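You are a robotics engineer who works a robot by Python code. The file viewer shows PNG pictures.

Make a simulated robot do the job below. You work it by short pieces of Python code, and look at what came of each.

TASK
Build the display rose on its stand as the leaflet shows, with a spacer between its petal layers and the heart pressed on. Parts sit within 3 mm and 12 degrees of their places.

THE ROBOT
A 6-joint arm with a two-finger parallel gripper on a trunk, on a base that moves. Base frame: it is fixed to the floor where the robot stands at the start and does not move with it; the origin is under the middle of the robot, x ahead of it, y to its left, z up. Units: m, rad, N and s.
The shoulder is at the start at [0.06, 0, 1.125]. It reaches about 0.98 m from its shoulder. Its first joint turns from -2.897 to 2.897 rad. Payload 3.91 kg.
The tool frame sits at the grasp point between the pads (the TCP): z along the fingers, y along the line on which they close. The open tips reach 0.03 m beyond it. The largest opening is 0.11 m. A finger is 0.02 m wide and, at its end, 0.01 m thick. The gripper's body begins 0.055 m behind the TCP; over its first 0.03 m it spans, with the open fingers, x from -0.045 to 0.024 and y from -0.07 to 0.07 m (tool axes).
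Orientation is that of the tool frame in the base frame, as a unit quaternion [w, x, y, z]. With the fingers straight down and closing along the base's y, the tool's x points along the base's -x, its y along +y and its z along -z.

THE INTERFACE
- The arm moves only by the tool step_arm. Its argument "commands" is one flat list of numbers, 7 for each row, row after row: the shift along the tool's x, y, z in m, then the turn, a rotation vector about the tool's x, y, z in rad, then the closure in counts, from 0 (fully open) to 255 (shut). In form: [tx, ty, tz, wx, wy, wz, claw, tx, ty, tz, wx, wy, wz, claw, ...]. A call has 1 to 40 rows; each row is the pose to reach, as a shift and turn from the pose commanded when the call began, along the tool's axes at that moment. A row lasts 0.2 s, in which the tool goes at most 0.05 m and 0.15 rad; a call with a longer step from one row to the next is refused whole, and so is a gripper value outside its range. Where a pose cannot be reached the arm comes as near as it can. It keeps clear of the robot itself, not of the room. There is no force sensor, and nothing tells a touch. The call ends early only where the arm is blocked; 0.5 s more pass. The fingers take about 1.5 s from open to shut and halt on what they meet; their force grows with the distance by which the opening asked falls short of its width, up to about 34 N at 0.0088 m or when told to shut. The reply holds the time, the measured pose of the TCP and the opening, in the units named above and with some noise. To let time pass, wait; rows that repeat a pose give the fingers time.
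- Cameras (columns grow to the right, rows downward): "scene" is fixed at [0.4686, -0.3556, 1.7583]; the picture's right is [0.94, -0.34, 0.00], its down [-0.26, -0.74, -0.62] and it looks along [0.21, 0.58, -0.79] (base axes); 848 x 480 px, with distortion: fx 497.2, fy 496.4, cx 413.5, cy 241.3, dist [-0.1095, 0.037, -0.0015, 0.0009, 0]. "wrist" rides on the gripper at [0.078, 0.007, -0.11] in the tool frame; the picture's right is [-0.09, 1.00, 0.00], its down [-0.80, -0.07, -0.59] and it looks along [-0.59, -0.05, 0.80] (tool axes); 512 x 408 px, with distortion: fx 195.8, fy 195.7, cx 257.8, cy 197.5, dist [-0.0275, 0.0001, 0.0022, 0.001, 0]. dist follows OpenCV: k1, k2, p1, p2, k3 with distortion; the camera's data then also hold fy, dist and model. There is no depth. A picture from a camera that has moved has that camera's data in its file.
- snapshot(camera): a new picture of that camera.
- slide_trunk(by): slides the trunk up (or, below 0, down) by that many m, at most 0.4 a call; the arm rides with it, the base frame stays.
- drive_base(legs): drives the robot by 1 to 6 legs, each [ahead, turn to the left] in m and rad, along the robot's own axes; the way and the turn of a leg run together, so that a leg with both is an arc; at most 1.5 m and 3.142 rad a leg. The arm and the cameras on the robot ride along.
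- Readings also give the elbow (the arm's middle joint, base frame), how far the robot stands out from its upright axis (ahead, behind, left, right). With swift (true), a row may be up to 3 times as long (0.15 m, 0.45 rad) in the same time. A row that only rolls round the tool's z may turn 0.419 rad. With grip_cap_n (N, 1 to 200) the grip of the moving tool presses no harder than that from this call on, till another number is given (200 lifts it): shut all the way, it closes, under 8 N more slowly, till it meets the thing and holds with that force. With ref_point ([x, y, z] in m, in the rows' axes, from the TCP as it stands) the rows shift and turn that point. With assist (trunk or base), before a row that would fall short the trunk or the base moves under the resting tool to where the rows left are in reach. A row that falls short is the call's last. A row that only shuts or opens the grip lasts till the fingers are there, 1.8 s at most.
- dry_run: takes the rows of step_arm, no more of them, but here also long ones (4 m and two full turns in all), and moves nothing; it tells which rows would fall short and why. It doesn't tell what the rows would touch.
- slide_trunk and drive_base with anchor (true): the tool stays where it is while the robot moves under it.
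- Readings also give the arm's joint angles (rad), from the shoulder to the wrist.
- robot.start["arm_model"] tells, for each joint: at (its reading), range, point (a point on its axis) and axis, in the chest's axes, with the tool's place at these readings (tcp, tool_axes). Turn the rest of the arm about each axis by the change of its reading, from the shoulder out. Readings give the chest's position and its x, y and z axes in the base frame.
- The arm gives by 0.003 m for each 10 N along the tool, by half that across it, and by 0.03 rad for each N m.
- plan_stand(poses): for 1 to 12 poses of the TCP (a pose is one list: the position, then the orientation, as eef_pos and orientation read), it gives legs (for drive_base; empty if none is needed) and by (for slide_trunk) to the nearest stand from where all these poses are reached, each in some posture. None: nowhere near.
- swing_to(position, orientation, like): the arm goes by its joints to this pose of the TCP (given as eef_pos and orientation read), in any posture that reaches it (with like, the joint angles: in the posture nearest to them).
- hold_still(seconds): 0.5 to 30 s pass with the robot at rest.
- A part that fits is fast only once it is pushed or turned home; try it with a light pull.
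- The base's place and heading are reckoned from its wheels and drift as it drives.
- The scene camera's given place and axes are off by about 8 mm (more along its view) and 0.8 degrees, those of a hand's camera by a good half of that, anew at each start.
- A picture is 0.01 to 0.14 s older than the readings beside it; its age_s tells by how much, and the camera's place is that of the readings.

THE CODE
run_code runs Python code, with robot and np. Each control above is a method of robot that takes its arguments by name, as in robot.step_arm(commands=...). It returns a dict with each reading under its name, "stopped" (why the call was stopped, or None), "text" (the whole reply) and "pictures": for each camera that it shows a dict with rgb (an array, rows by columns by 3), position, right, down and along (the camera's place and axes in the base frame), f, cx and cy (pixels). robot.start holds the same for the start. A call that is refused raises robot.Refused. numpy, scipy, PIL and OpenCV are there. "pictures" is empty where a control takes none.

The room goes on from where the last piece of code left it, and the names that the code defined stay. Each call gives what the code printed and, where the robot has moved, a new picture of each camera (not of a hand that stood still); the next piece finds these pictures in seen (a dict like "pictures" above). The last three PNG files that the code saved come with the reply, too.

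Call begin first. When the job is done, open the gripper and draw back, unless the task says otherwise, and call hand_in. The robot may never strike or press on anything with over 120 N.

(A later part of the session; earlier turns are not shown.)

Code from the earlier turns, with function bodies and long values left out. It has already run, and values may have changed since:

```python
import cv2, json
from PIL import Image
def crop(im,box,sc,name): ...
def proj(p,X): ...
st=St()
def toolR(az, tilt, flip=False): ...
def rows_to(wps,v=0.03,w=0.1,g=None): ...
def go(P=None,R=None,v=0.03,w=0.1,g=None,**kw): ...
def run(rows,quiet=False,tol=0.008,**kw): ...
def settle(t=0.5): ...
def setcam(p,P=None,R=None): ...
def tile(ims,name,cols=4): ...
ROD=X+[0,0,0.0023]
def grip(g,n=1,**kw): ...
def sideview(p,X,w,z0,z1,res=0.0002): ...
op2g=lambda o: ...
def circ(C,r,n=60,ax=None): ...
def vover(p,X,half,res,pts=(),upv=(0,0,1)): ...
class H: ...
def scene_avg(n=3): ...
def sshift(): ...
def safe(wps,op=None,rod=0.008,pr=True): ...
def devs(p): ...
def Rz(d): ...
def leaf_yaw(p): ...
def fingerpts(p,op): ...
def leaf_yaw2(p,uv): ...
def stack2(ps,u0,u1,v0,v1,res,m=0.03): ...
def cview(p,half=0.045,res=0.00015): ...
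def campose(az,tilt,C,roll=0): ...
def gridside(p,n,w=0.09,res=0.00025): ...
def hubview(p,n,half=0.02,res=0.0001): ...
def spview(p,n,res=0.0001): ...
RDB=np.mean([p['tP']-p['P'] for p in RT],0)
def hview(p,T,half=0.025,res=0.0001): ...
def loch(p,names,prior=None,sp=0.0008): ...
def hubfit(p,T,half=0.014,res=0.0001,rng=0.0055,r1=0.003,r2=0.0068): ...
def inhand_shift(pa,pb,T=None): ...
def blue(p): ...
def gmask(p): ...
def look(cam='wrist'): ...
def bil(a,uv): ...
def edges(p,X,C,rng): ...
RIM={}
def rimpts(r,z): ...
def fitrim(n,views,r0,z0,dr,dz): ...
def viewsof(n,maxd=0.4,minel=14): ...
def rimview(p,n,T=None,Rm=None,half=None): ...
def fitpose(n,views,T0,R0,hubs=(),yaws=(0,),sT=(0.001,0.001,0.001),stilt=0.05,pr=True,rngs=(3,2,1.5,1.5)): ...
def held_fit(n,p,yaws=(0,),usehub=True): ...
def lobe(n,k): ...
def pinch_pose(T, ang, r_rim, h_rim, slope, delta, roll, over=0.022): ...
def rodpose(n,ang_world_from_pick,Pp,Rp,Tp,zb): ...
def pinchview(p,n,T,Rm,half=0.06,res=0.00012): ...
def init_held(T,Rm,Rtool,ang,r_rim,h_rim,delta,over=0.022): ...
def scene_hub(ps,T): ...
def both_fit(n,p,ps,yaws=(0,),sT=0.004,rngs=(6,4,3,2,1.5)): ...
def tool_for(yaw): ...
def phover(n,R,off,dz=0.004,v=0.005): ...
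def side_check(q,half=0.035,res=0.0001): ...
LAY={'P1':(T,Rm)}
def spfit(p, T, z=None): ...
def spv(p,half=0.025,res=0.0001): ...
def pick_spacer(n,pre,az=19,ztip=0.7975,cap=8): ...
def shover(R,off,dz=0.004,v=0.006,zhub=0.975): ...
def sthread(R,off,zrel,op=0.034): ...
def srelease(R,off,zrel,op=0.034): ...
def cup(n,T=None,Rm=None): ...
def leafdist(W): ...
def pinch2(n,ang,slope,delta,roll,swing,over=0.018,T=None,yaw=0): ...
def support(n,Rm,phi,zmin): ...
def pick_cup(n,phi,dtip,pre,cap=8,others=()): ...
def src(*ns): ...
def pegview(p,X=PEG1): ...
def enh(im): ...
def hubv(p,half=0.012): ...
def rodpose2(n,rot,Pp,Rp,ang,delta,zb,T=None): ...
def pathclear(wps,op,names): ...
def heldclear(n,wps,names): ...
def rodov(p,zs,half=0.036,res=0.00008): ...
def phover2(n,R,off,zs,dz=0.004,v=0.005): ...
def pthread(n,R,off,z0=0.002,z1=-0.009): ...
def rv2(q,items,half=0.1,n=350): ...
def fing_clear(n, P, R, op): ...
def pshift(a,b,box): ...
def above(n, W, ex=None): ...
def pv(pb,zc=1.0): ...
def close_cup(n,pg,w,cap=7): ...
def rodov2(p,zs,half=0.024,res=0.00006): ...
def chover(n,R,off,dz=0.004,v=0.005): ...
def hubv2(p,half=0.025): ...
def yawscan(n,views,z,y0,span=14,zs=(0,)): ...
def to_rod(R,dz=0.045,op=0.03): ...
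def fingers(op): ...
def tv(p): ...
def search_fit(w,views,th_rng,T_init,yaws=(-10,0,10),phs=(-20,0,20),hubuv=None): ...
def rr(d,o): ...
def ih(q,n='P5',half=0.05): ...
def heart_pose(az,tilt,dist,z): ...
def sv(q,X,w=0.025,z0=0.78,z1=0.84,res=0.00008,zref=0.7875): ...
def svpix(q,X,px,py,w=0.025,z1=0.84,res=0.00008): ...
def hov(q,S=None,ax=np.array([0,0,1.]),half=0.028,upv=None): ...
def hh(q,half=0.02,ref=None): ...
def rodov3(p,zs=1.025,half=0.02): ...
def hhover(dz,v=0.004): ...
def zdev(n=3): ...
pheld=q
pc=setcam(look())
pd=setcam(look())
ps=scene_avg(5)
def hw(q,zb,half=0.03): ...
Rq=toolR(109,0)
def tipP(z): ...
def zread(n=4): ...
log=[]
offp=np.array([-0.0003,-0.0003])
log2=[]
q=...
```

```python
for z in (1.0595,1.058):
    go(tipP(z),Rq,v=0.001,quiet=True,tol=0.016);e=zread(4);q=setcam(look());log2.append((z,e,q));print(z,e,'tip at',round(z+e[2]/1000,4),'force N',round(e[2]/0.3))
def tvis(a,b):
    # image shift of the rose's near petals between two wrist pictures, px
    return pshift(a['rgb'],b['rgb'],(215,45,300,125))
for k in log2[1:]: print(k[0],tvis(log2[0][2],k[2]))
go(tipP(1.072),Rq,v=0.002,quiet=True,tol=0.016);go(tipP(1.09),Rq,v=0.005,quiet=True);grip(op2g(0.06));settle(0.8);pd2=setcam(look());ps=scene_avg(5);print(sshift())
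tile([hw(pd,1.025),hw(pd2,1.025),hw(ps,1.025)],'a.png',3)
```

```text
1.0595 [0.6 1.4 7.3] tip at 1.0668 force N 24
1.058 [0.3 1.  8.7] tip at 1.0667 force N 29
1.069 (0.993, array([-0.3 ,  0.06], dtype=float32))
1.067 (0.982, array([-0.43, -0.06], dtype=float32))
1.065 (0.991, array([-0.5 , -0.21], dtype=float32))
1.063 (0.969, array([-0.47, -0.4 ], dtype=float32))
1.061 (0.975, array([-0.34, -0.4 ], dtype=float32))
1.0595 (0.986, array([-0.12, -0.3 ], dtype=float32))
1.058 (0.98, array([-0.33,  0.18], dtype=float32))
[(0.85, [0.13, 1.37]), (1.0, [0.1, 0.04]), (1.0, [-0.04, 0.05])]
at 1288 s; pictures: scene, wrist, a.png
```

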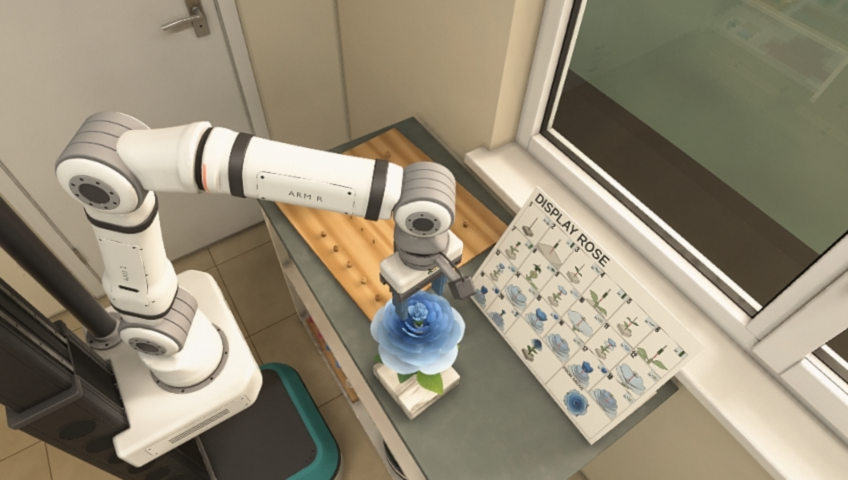

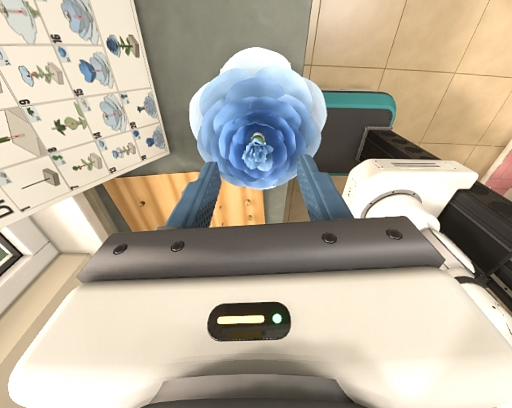

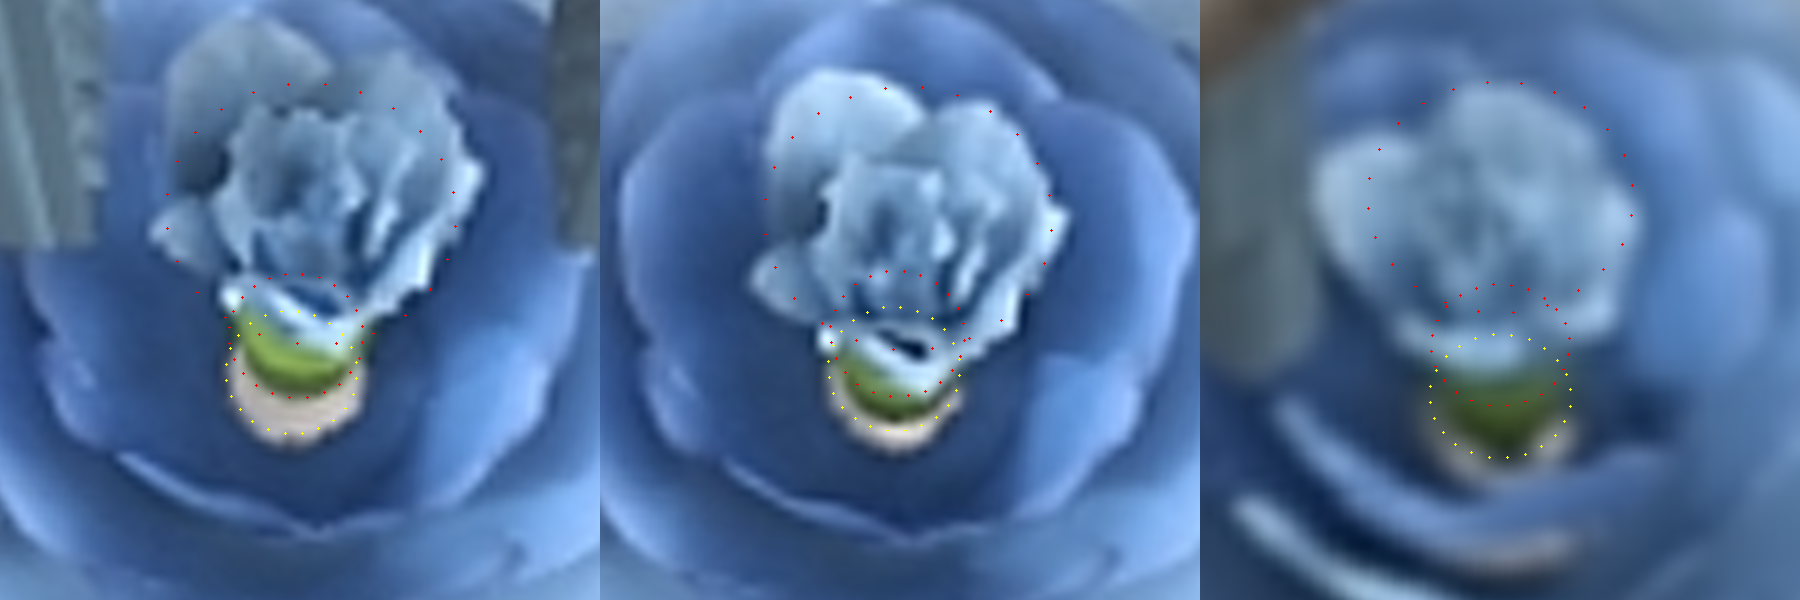

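```python
LAY['P6']=(np.r_[ROD[:2],1.025],Rz(-36));fv=[]
def shot(wps):
    safe(wps,0.11);m=pathclear(wps,0.11,[]);assert m['rose']>0.02 and m['leaf']>0.03,m
    run(rows_to(wps,0.02,0.07,g=0),quiet=True);settle(0.8);p=look();d=devs(p);setcam(p,p['cP']+d*0.5,p['cR']);fv.append(p);return p
go(st.P+[0,0,0.02],v=0.01,quiet=True)
R_=toolR(109,0);shot([(np.r_[ROD[:2],1.14]-R_[:,0]*0.05,R_)])
R_=toolR(19,0);shot([(np.r_[ROD[:2],1.14]-R_[:,0]*0.02,R_)])
R_=toolR(-70,0);shot([(np.r_[ROD[:2],1.14]-R_[:,0]*0.0,R_)])
shot([([0.63,0.14,1.14],toolR(-100,30)),([0.65,0.19,1.08],toolR(-100,55))])
shot([([0.655,0.2,0.97],toolR(-100,60))])
for n,y0 in (('P1',-72),('P2',36),('P3',-72),('P4',36),('P5',-72),('P6',-36)): print(n,[float(v) for v in yawscan(n,fv[:4],LAY[n][0][2],y0,zs=np.arange(-0.003,0.0031,0.001))[1:]],LAY[n][0][2])
it=[(n,LAY[n]) for n in ('P1','P2','P3','P4','P5','P6')]
tile([vover(q,np.r_[ROD[:2],1.01],0.105,0.0003,[RIM[m]@R2.T+T2 for m,(T2,R2) in it],-q['tR'][:,0])[:700,:700] for q in fv[:2]],'a.png',2)
tile([sideview(q,ROD,0.13,0.78,1.09,0.0004) for q in fv[3:]],'b.png',2)
```

```text
{'body_rod': 0.16, 'body_z': 1.195, 'fing_rod': 0.094, 'fing_z': 1.11, 'arm_rod': 0.251, 'dq': np.float64(0.05), 'err': np.float64(0.0), 'j6': np.float64(1.41)} [ 0.56  0.08  0.    1.65 -0.    1.41 -2.22]
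{'heart': 0.31, 'rose': 0.058, 'leaf': 0.28}
dev fk [ 1.3  0.6 -0.4] read [ 0.6 -0.7 -0.9]
{'body_rod': 0.16, 'body_z': 1.195, 'fing_rod': 0.088, 'fing_z': 1.11, 'arm_rod': 0.25, 'dq': np.float64(0.1), 'err': np.float64(0.0), 'j6': np.float64(1.41)} [ 0.62  0.2   0.    1.5  -0.    1.44 -0.71]
{'heart': 0.313, 'rose': 0.054, 'leaf': 0.278}
dev fk [ 1.5 -0.4 -1.6] read [ 1.1 -1.9 -2.1]
{'body_rod': 0.16, 'body_z': 1.195, 'fing_rod': 0.089, 'fing_z': 1.11, 'arm_rod': 0.25, 'dq': np.float64(0.1), 'err': np.float64(0.0), 'j6': np.float64(1.43)} [ 0.64  0.16  0.    1.55 -0.    1.43  0.82]
{'heart': 0.315, 'rose': 0.055, 'leaf': 0.277}
dev fk [ 2.1  0.2 -2.3] read [ 1.1 -0.5 -1.9]
{'body_rod': 0.16, 'body_z': 1.048, 'fing_rod': 0.091, 'fing_z': 1.055, 'arm_rod': 0.25, 'dq': np.float64(0.14), 'err': np.float64(0.0), 'j6': np.float64(1.37)} [-0.06  0.34  0.    1.71 -0.82  1.64  2.23]
{'heart': 0.233, 'rose': 0.057, 'leaf': 0.201}
dev fk [ 2.5  0.1 -1.9] read [ 2.3 -0.7 -0.6]
{'body_rod': 0.21, 'body_z': 0.927, 'fing_rod': 0.158, 'fing_z': 0.946, 'arm_rod': 0.286, 'dq': np.float64(0.06), 'err': np.float64(0.0), 'j6': np.float64(1.54)} [-0.09  0.52  0.    1.8  -0.86  1.54  2.45]
{'heart': 0.124, 'rose': 0.081, 'leaf': 0.138}
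dev fk [0.6 1.1 0. ] read [-0.3  0.2  0.8]
P1 [-74.0, 0.975] 0.975
P2 [35.5, 0.9818] 0.9848
P3 [-71.0, 0.993] 0.995
P4 [22.5, 1.007] 1.005
P5 [-68.5, 1.014] 1.015
P6 [-36.0, 1.024] 1.025
at 1309 s; pictures: scene, wrist, a.png, b.png
```

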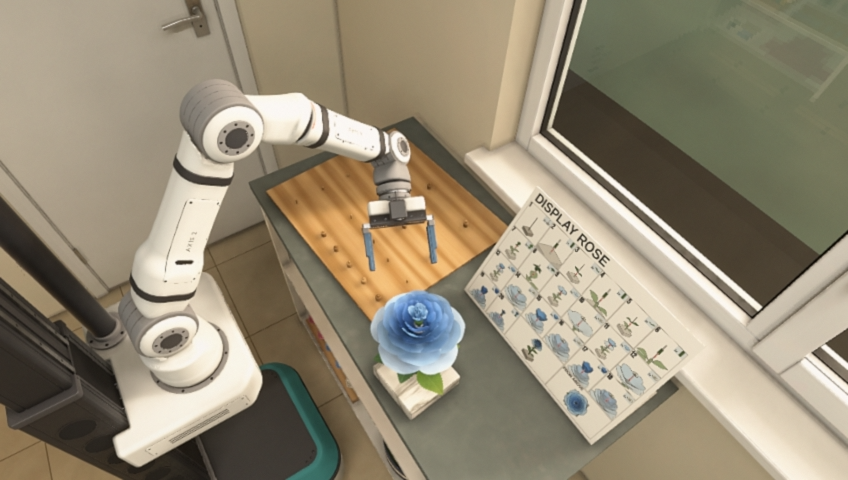

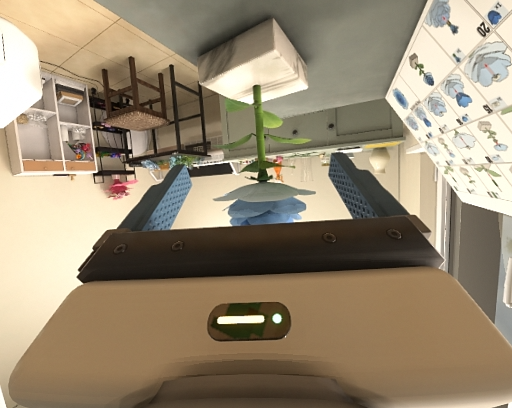

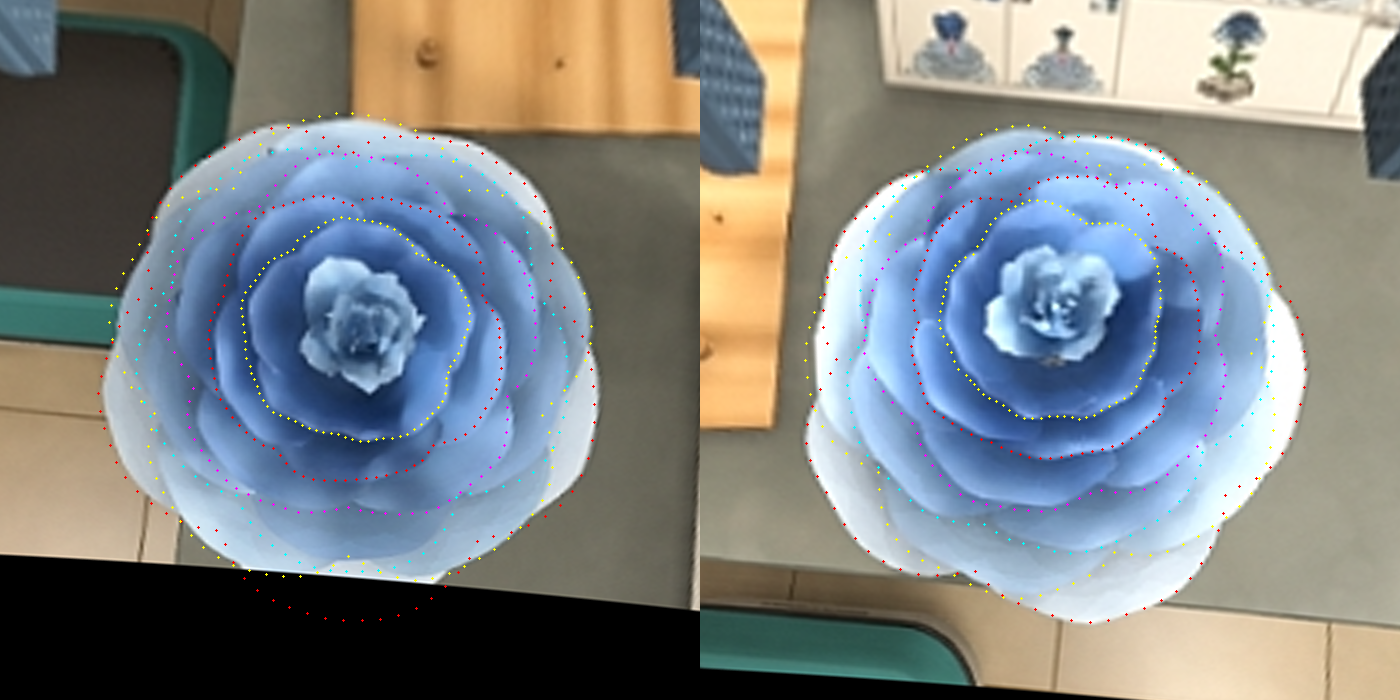

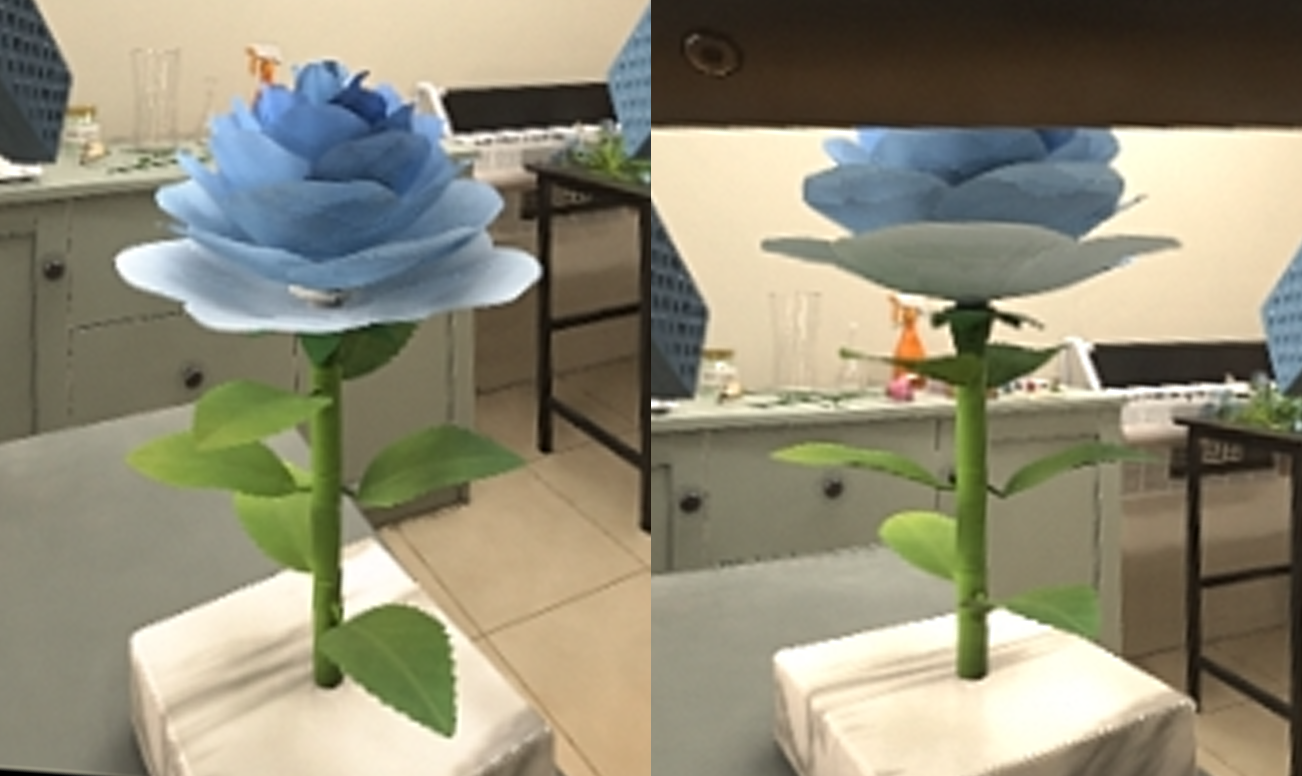

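```python
def score(q,n,y,z,T=None):
    X=RIM[n]@Rz(y).T+np.r_[ROD[:2],z];uv=proj(q,X);t=np.roll(uv,-1,0)-np.roll(uv,1,0);nr=np.c_[t[:,1],-t[:,0]]/np.linalg.norm(t,axis=1)[:,None];u=uv.astype(np.float32)
    gx,gy=[cv2.remap(g,u[None,:,0],u[None,:,1],cv2.INTER_LINEAR)[0] for g in q['grad']];return np.sqrt(np.minimum(np.linalg.norm(gx*nr[:,:1]+gy*nr[:,1:],axis=1),120)).sum()
yaw0={'P1':-72,'P2':36,'P3':-72,'P4':36,'P5':-72,'P6':-36}
for q in fv[:3]:
    P0=q['cP'].copy();b=[]
    for dx in np.arange(-0.003,0.0031,0.0005):
      for dy in np.arange(-0.003,0.0031,0.0005):
        for dz in (-0.002,0,0.002):
          setcam(q,P0+[dx,dy,dz],q['cR']);b.append((sum(score(q,n,yaw0[n],LAY[n][0][2]) for n in ('P1','P2','P3','P5','P6')),dx,dy,dz))
    _,dx,dy,dz=max(b);setcam(q,P0+[dx,dy,dz],q['cR']);print('view shift',round(dx*1e3,1),round(dy*1e3,1),dz*1e3,{n:float(yawscan(n,[q],LAY[n][0][2],yaw0[n])[1]) for n in yaw0})
print({n:float(yawscan(n,fv[:3],LAY[n][0][2],yaw0[n])[1]) for n in yaw0})
def one(q,n,y): return vover(q,np.r_[ROD[:2],1.03],0.07,0.00025,[RIM[n]@Rz(y).T+LAY[n][0]],-q['tR'][:,0])[:560,:560]
tile([one(q,'P4',36) for q in fv[:3]]+[one(q,'P3',-72) for q in fv[:3]],'a.png',3)
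def leafline(a,z): u=np.array([np.cos(np.radians(a)),np.sin(np.radians(a)),0]);return np.array([np.r_[ROD[:2],z+0.2*abs(t)]+u*t for t in np.linspace(-0.08,0.08,33)])
q=fv[4];Image.fromarray(vover(q,np.r_[ROD[:2],0.9],0.11,0.00025,[leafline(-71,0.849),leafline(-11,0.894),leafline(49,0.94)])).save('b.png')
```

```text
view shift -1.0 -0.5 2.0 {'P1': -72.0, 'P2': 36.0, 'P3': -73.5, 'P4': 36.0, 'P5': -71.5, 'P6': -38.0}
view shift 0.0 0.0 0.0 {'P1': -73.0, 'P2': 32.5, 'P3': -71.0, 'P4': 36.0, 'P5': -72.5, 'P6': -36.5}
view shift 1.0 0.5 0.0 {'P1': -72.0, 'P2': 33.0, 'P3': -73.0, 'P4': 37.0, 'P5': -71.0, 'P6': -37.5}
{'P1': -72.0, 'P2': 35.5, 'P3': -71.5, 'P4': 36.0, 'P5': -71.5, 'P6': -37.5}
at 1309 s; pictures: a.png, b.png
```

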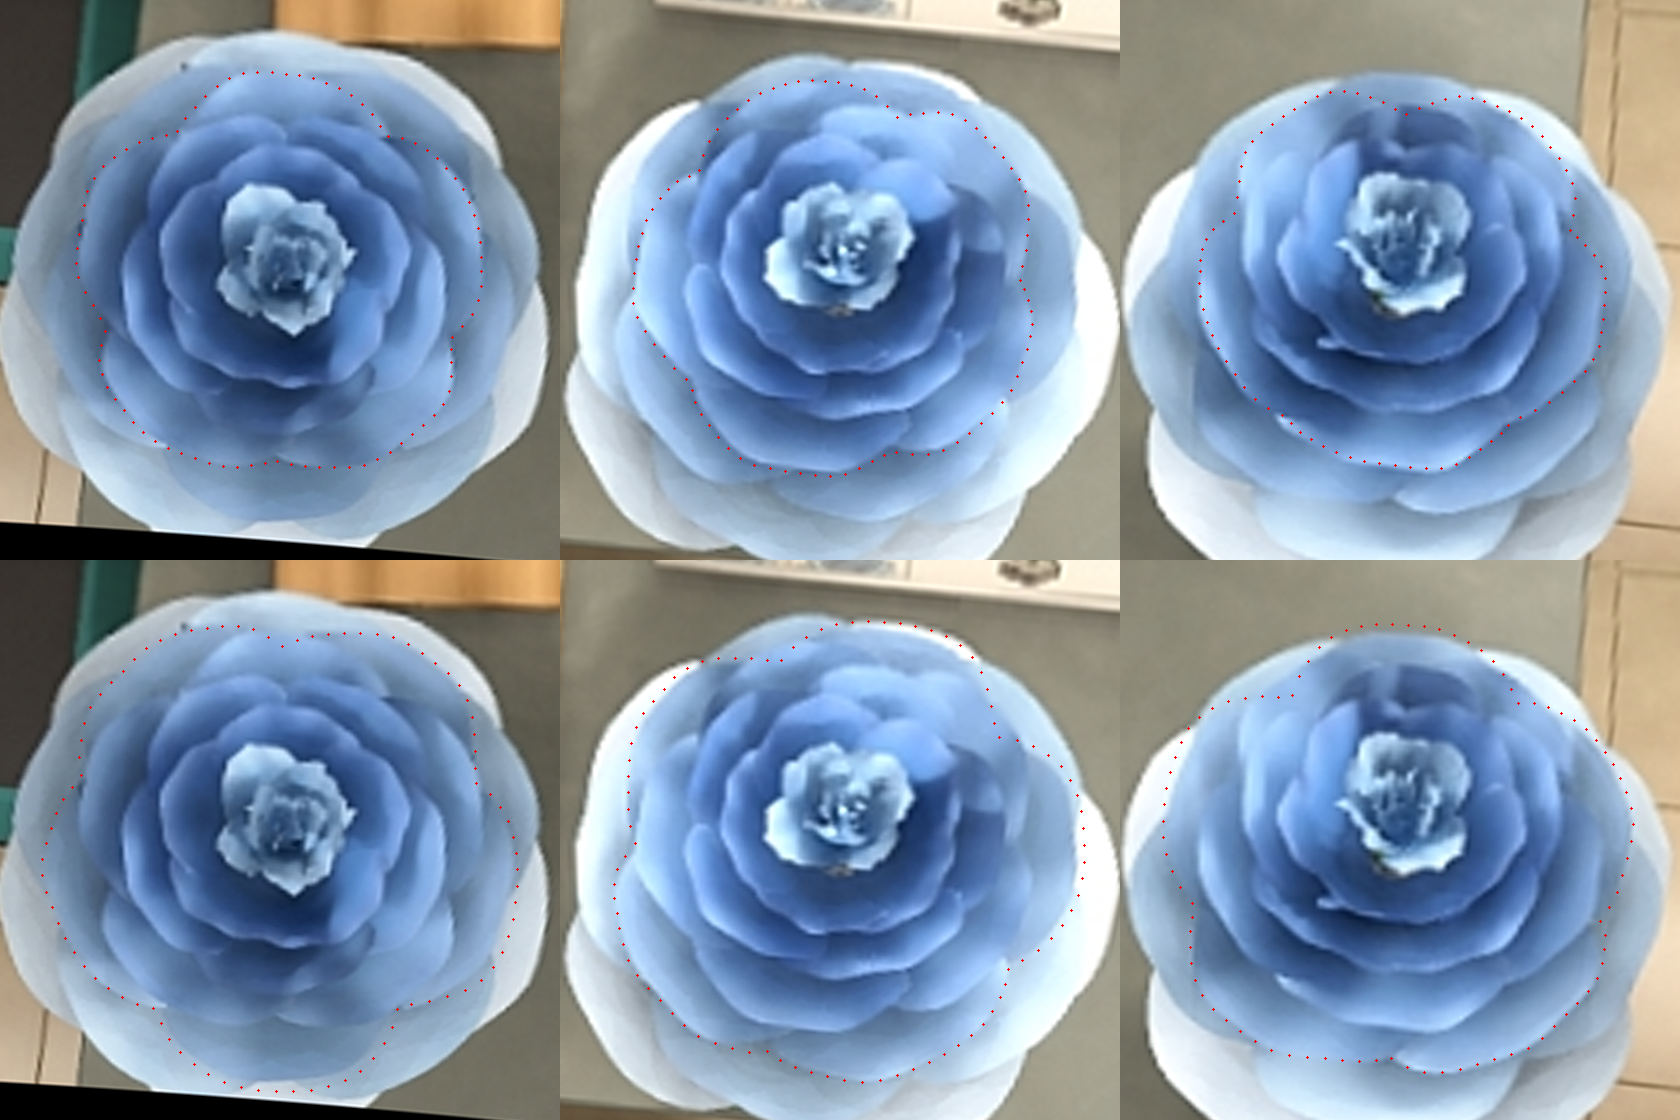

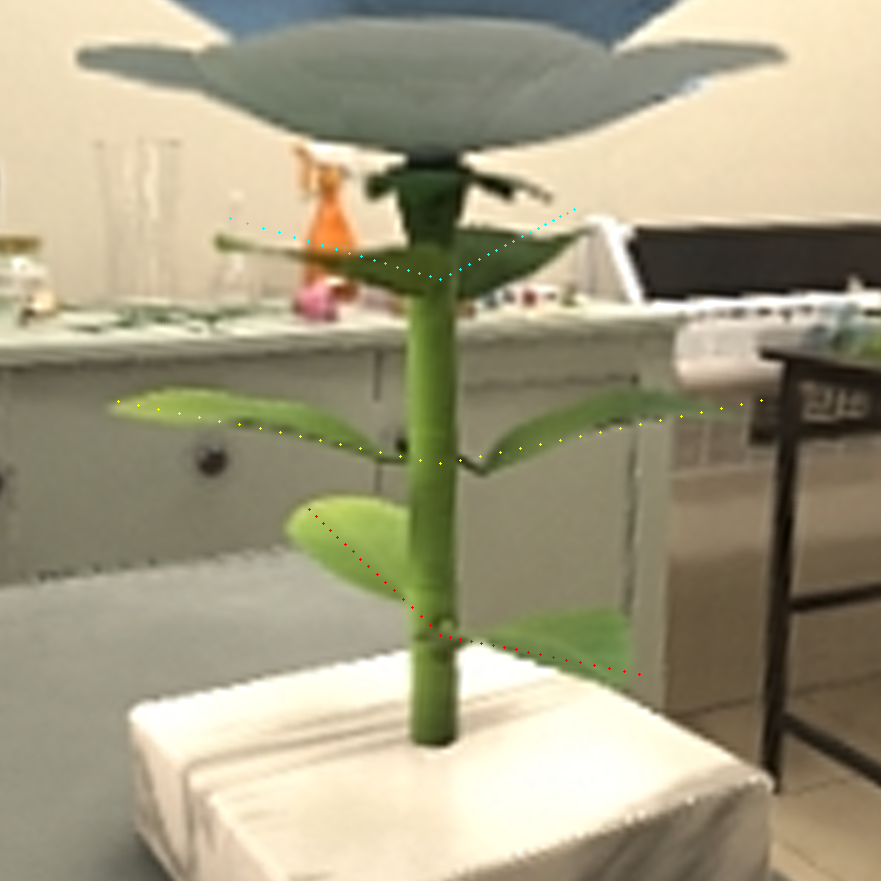

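```python
wps=[(st.P+[0,0.06,0.04],toolR(-95,50)),([0.60,0.38,1.10],toolR(-50,15)),([0.55,0.42,1.15],toolR(10,0))]
safe(wps,0.11);m=pathclear(wps,0.11,[]);assert m['rose']>0.04
run(rows_to(wps,0.025,0.08,g=0),quiet=True); settle(3.0); print(st.last['opening'], sshift())
ps=scene_avg(5);crop(ps['rgb'],(340,260,500,430),5,'a.png');print(pshift(robot.start['pictures']['scene']['rgb'],ps['rgb'],(540,230,620,320)))
```

```text
{'body_rod': 0.228, 'body_z': 0.948, 'fing_rod': 0.183, 'fing_z': 0.958, 'arm_rod': 0.303, 'dq': np.float64(0.1), 'err': np.float64(0.0), 'j6': np.float64(1.25)} [-0.3   0.03  0.    1.67 -0.    1.43  0.37]
{'heart': 0.133, 'rose': 0.097, 'leaf': 0.142}
0.1101 [(0.84, [0.13, 1.41]), (1.0, [0.11, 0.02]), (1.0, [-0.02, 0.06])]
(1.0, array([-0.01, -0.  ], dtype=float32))
at 1319 s; pictures: scene, wrist, a.png
```

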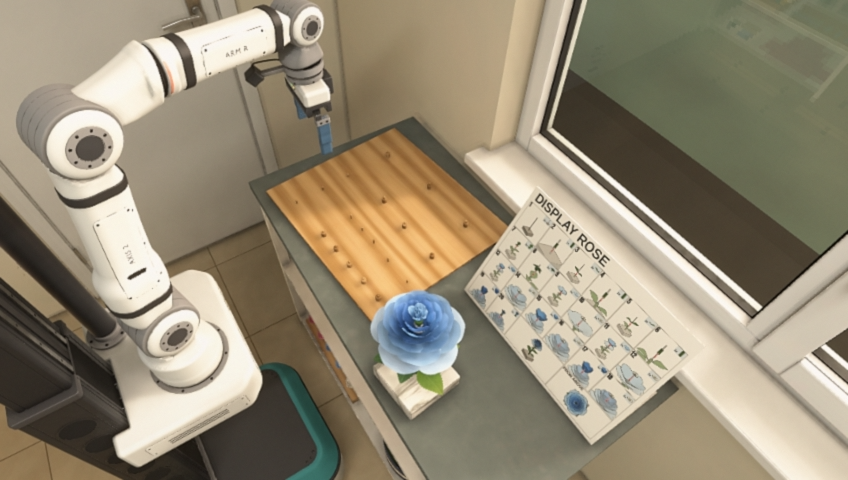

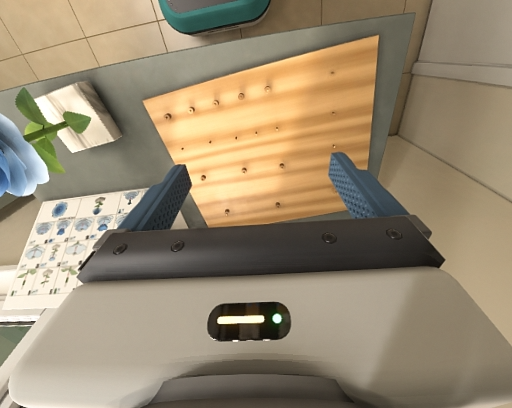

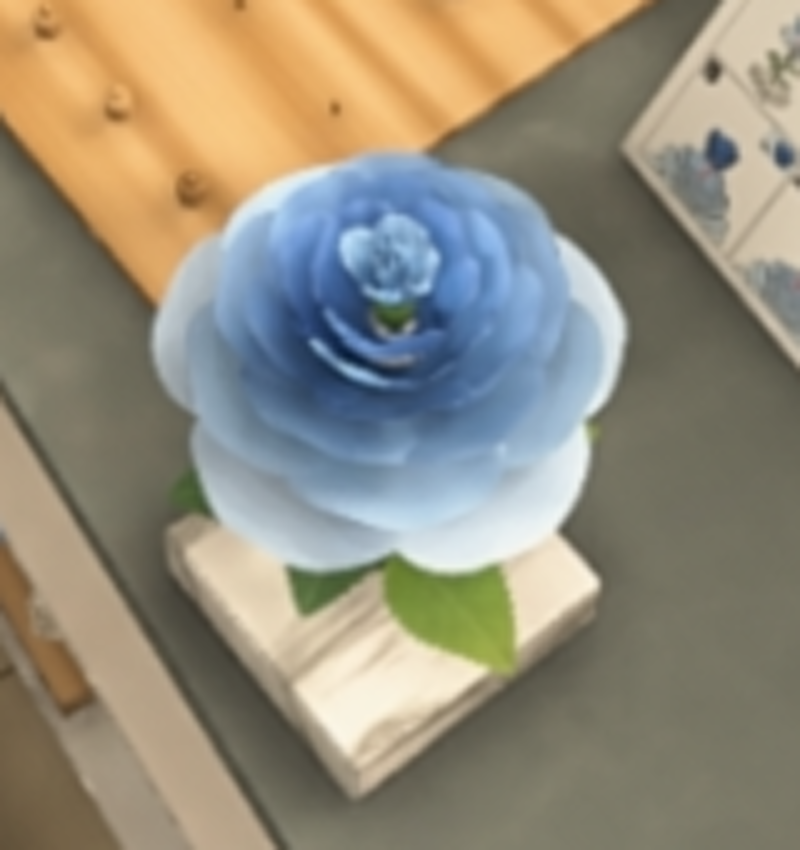

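Request:
hand_in()

```text
Handed in.
```

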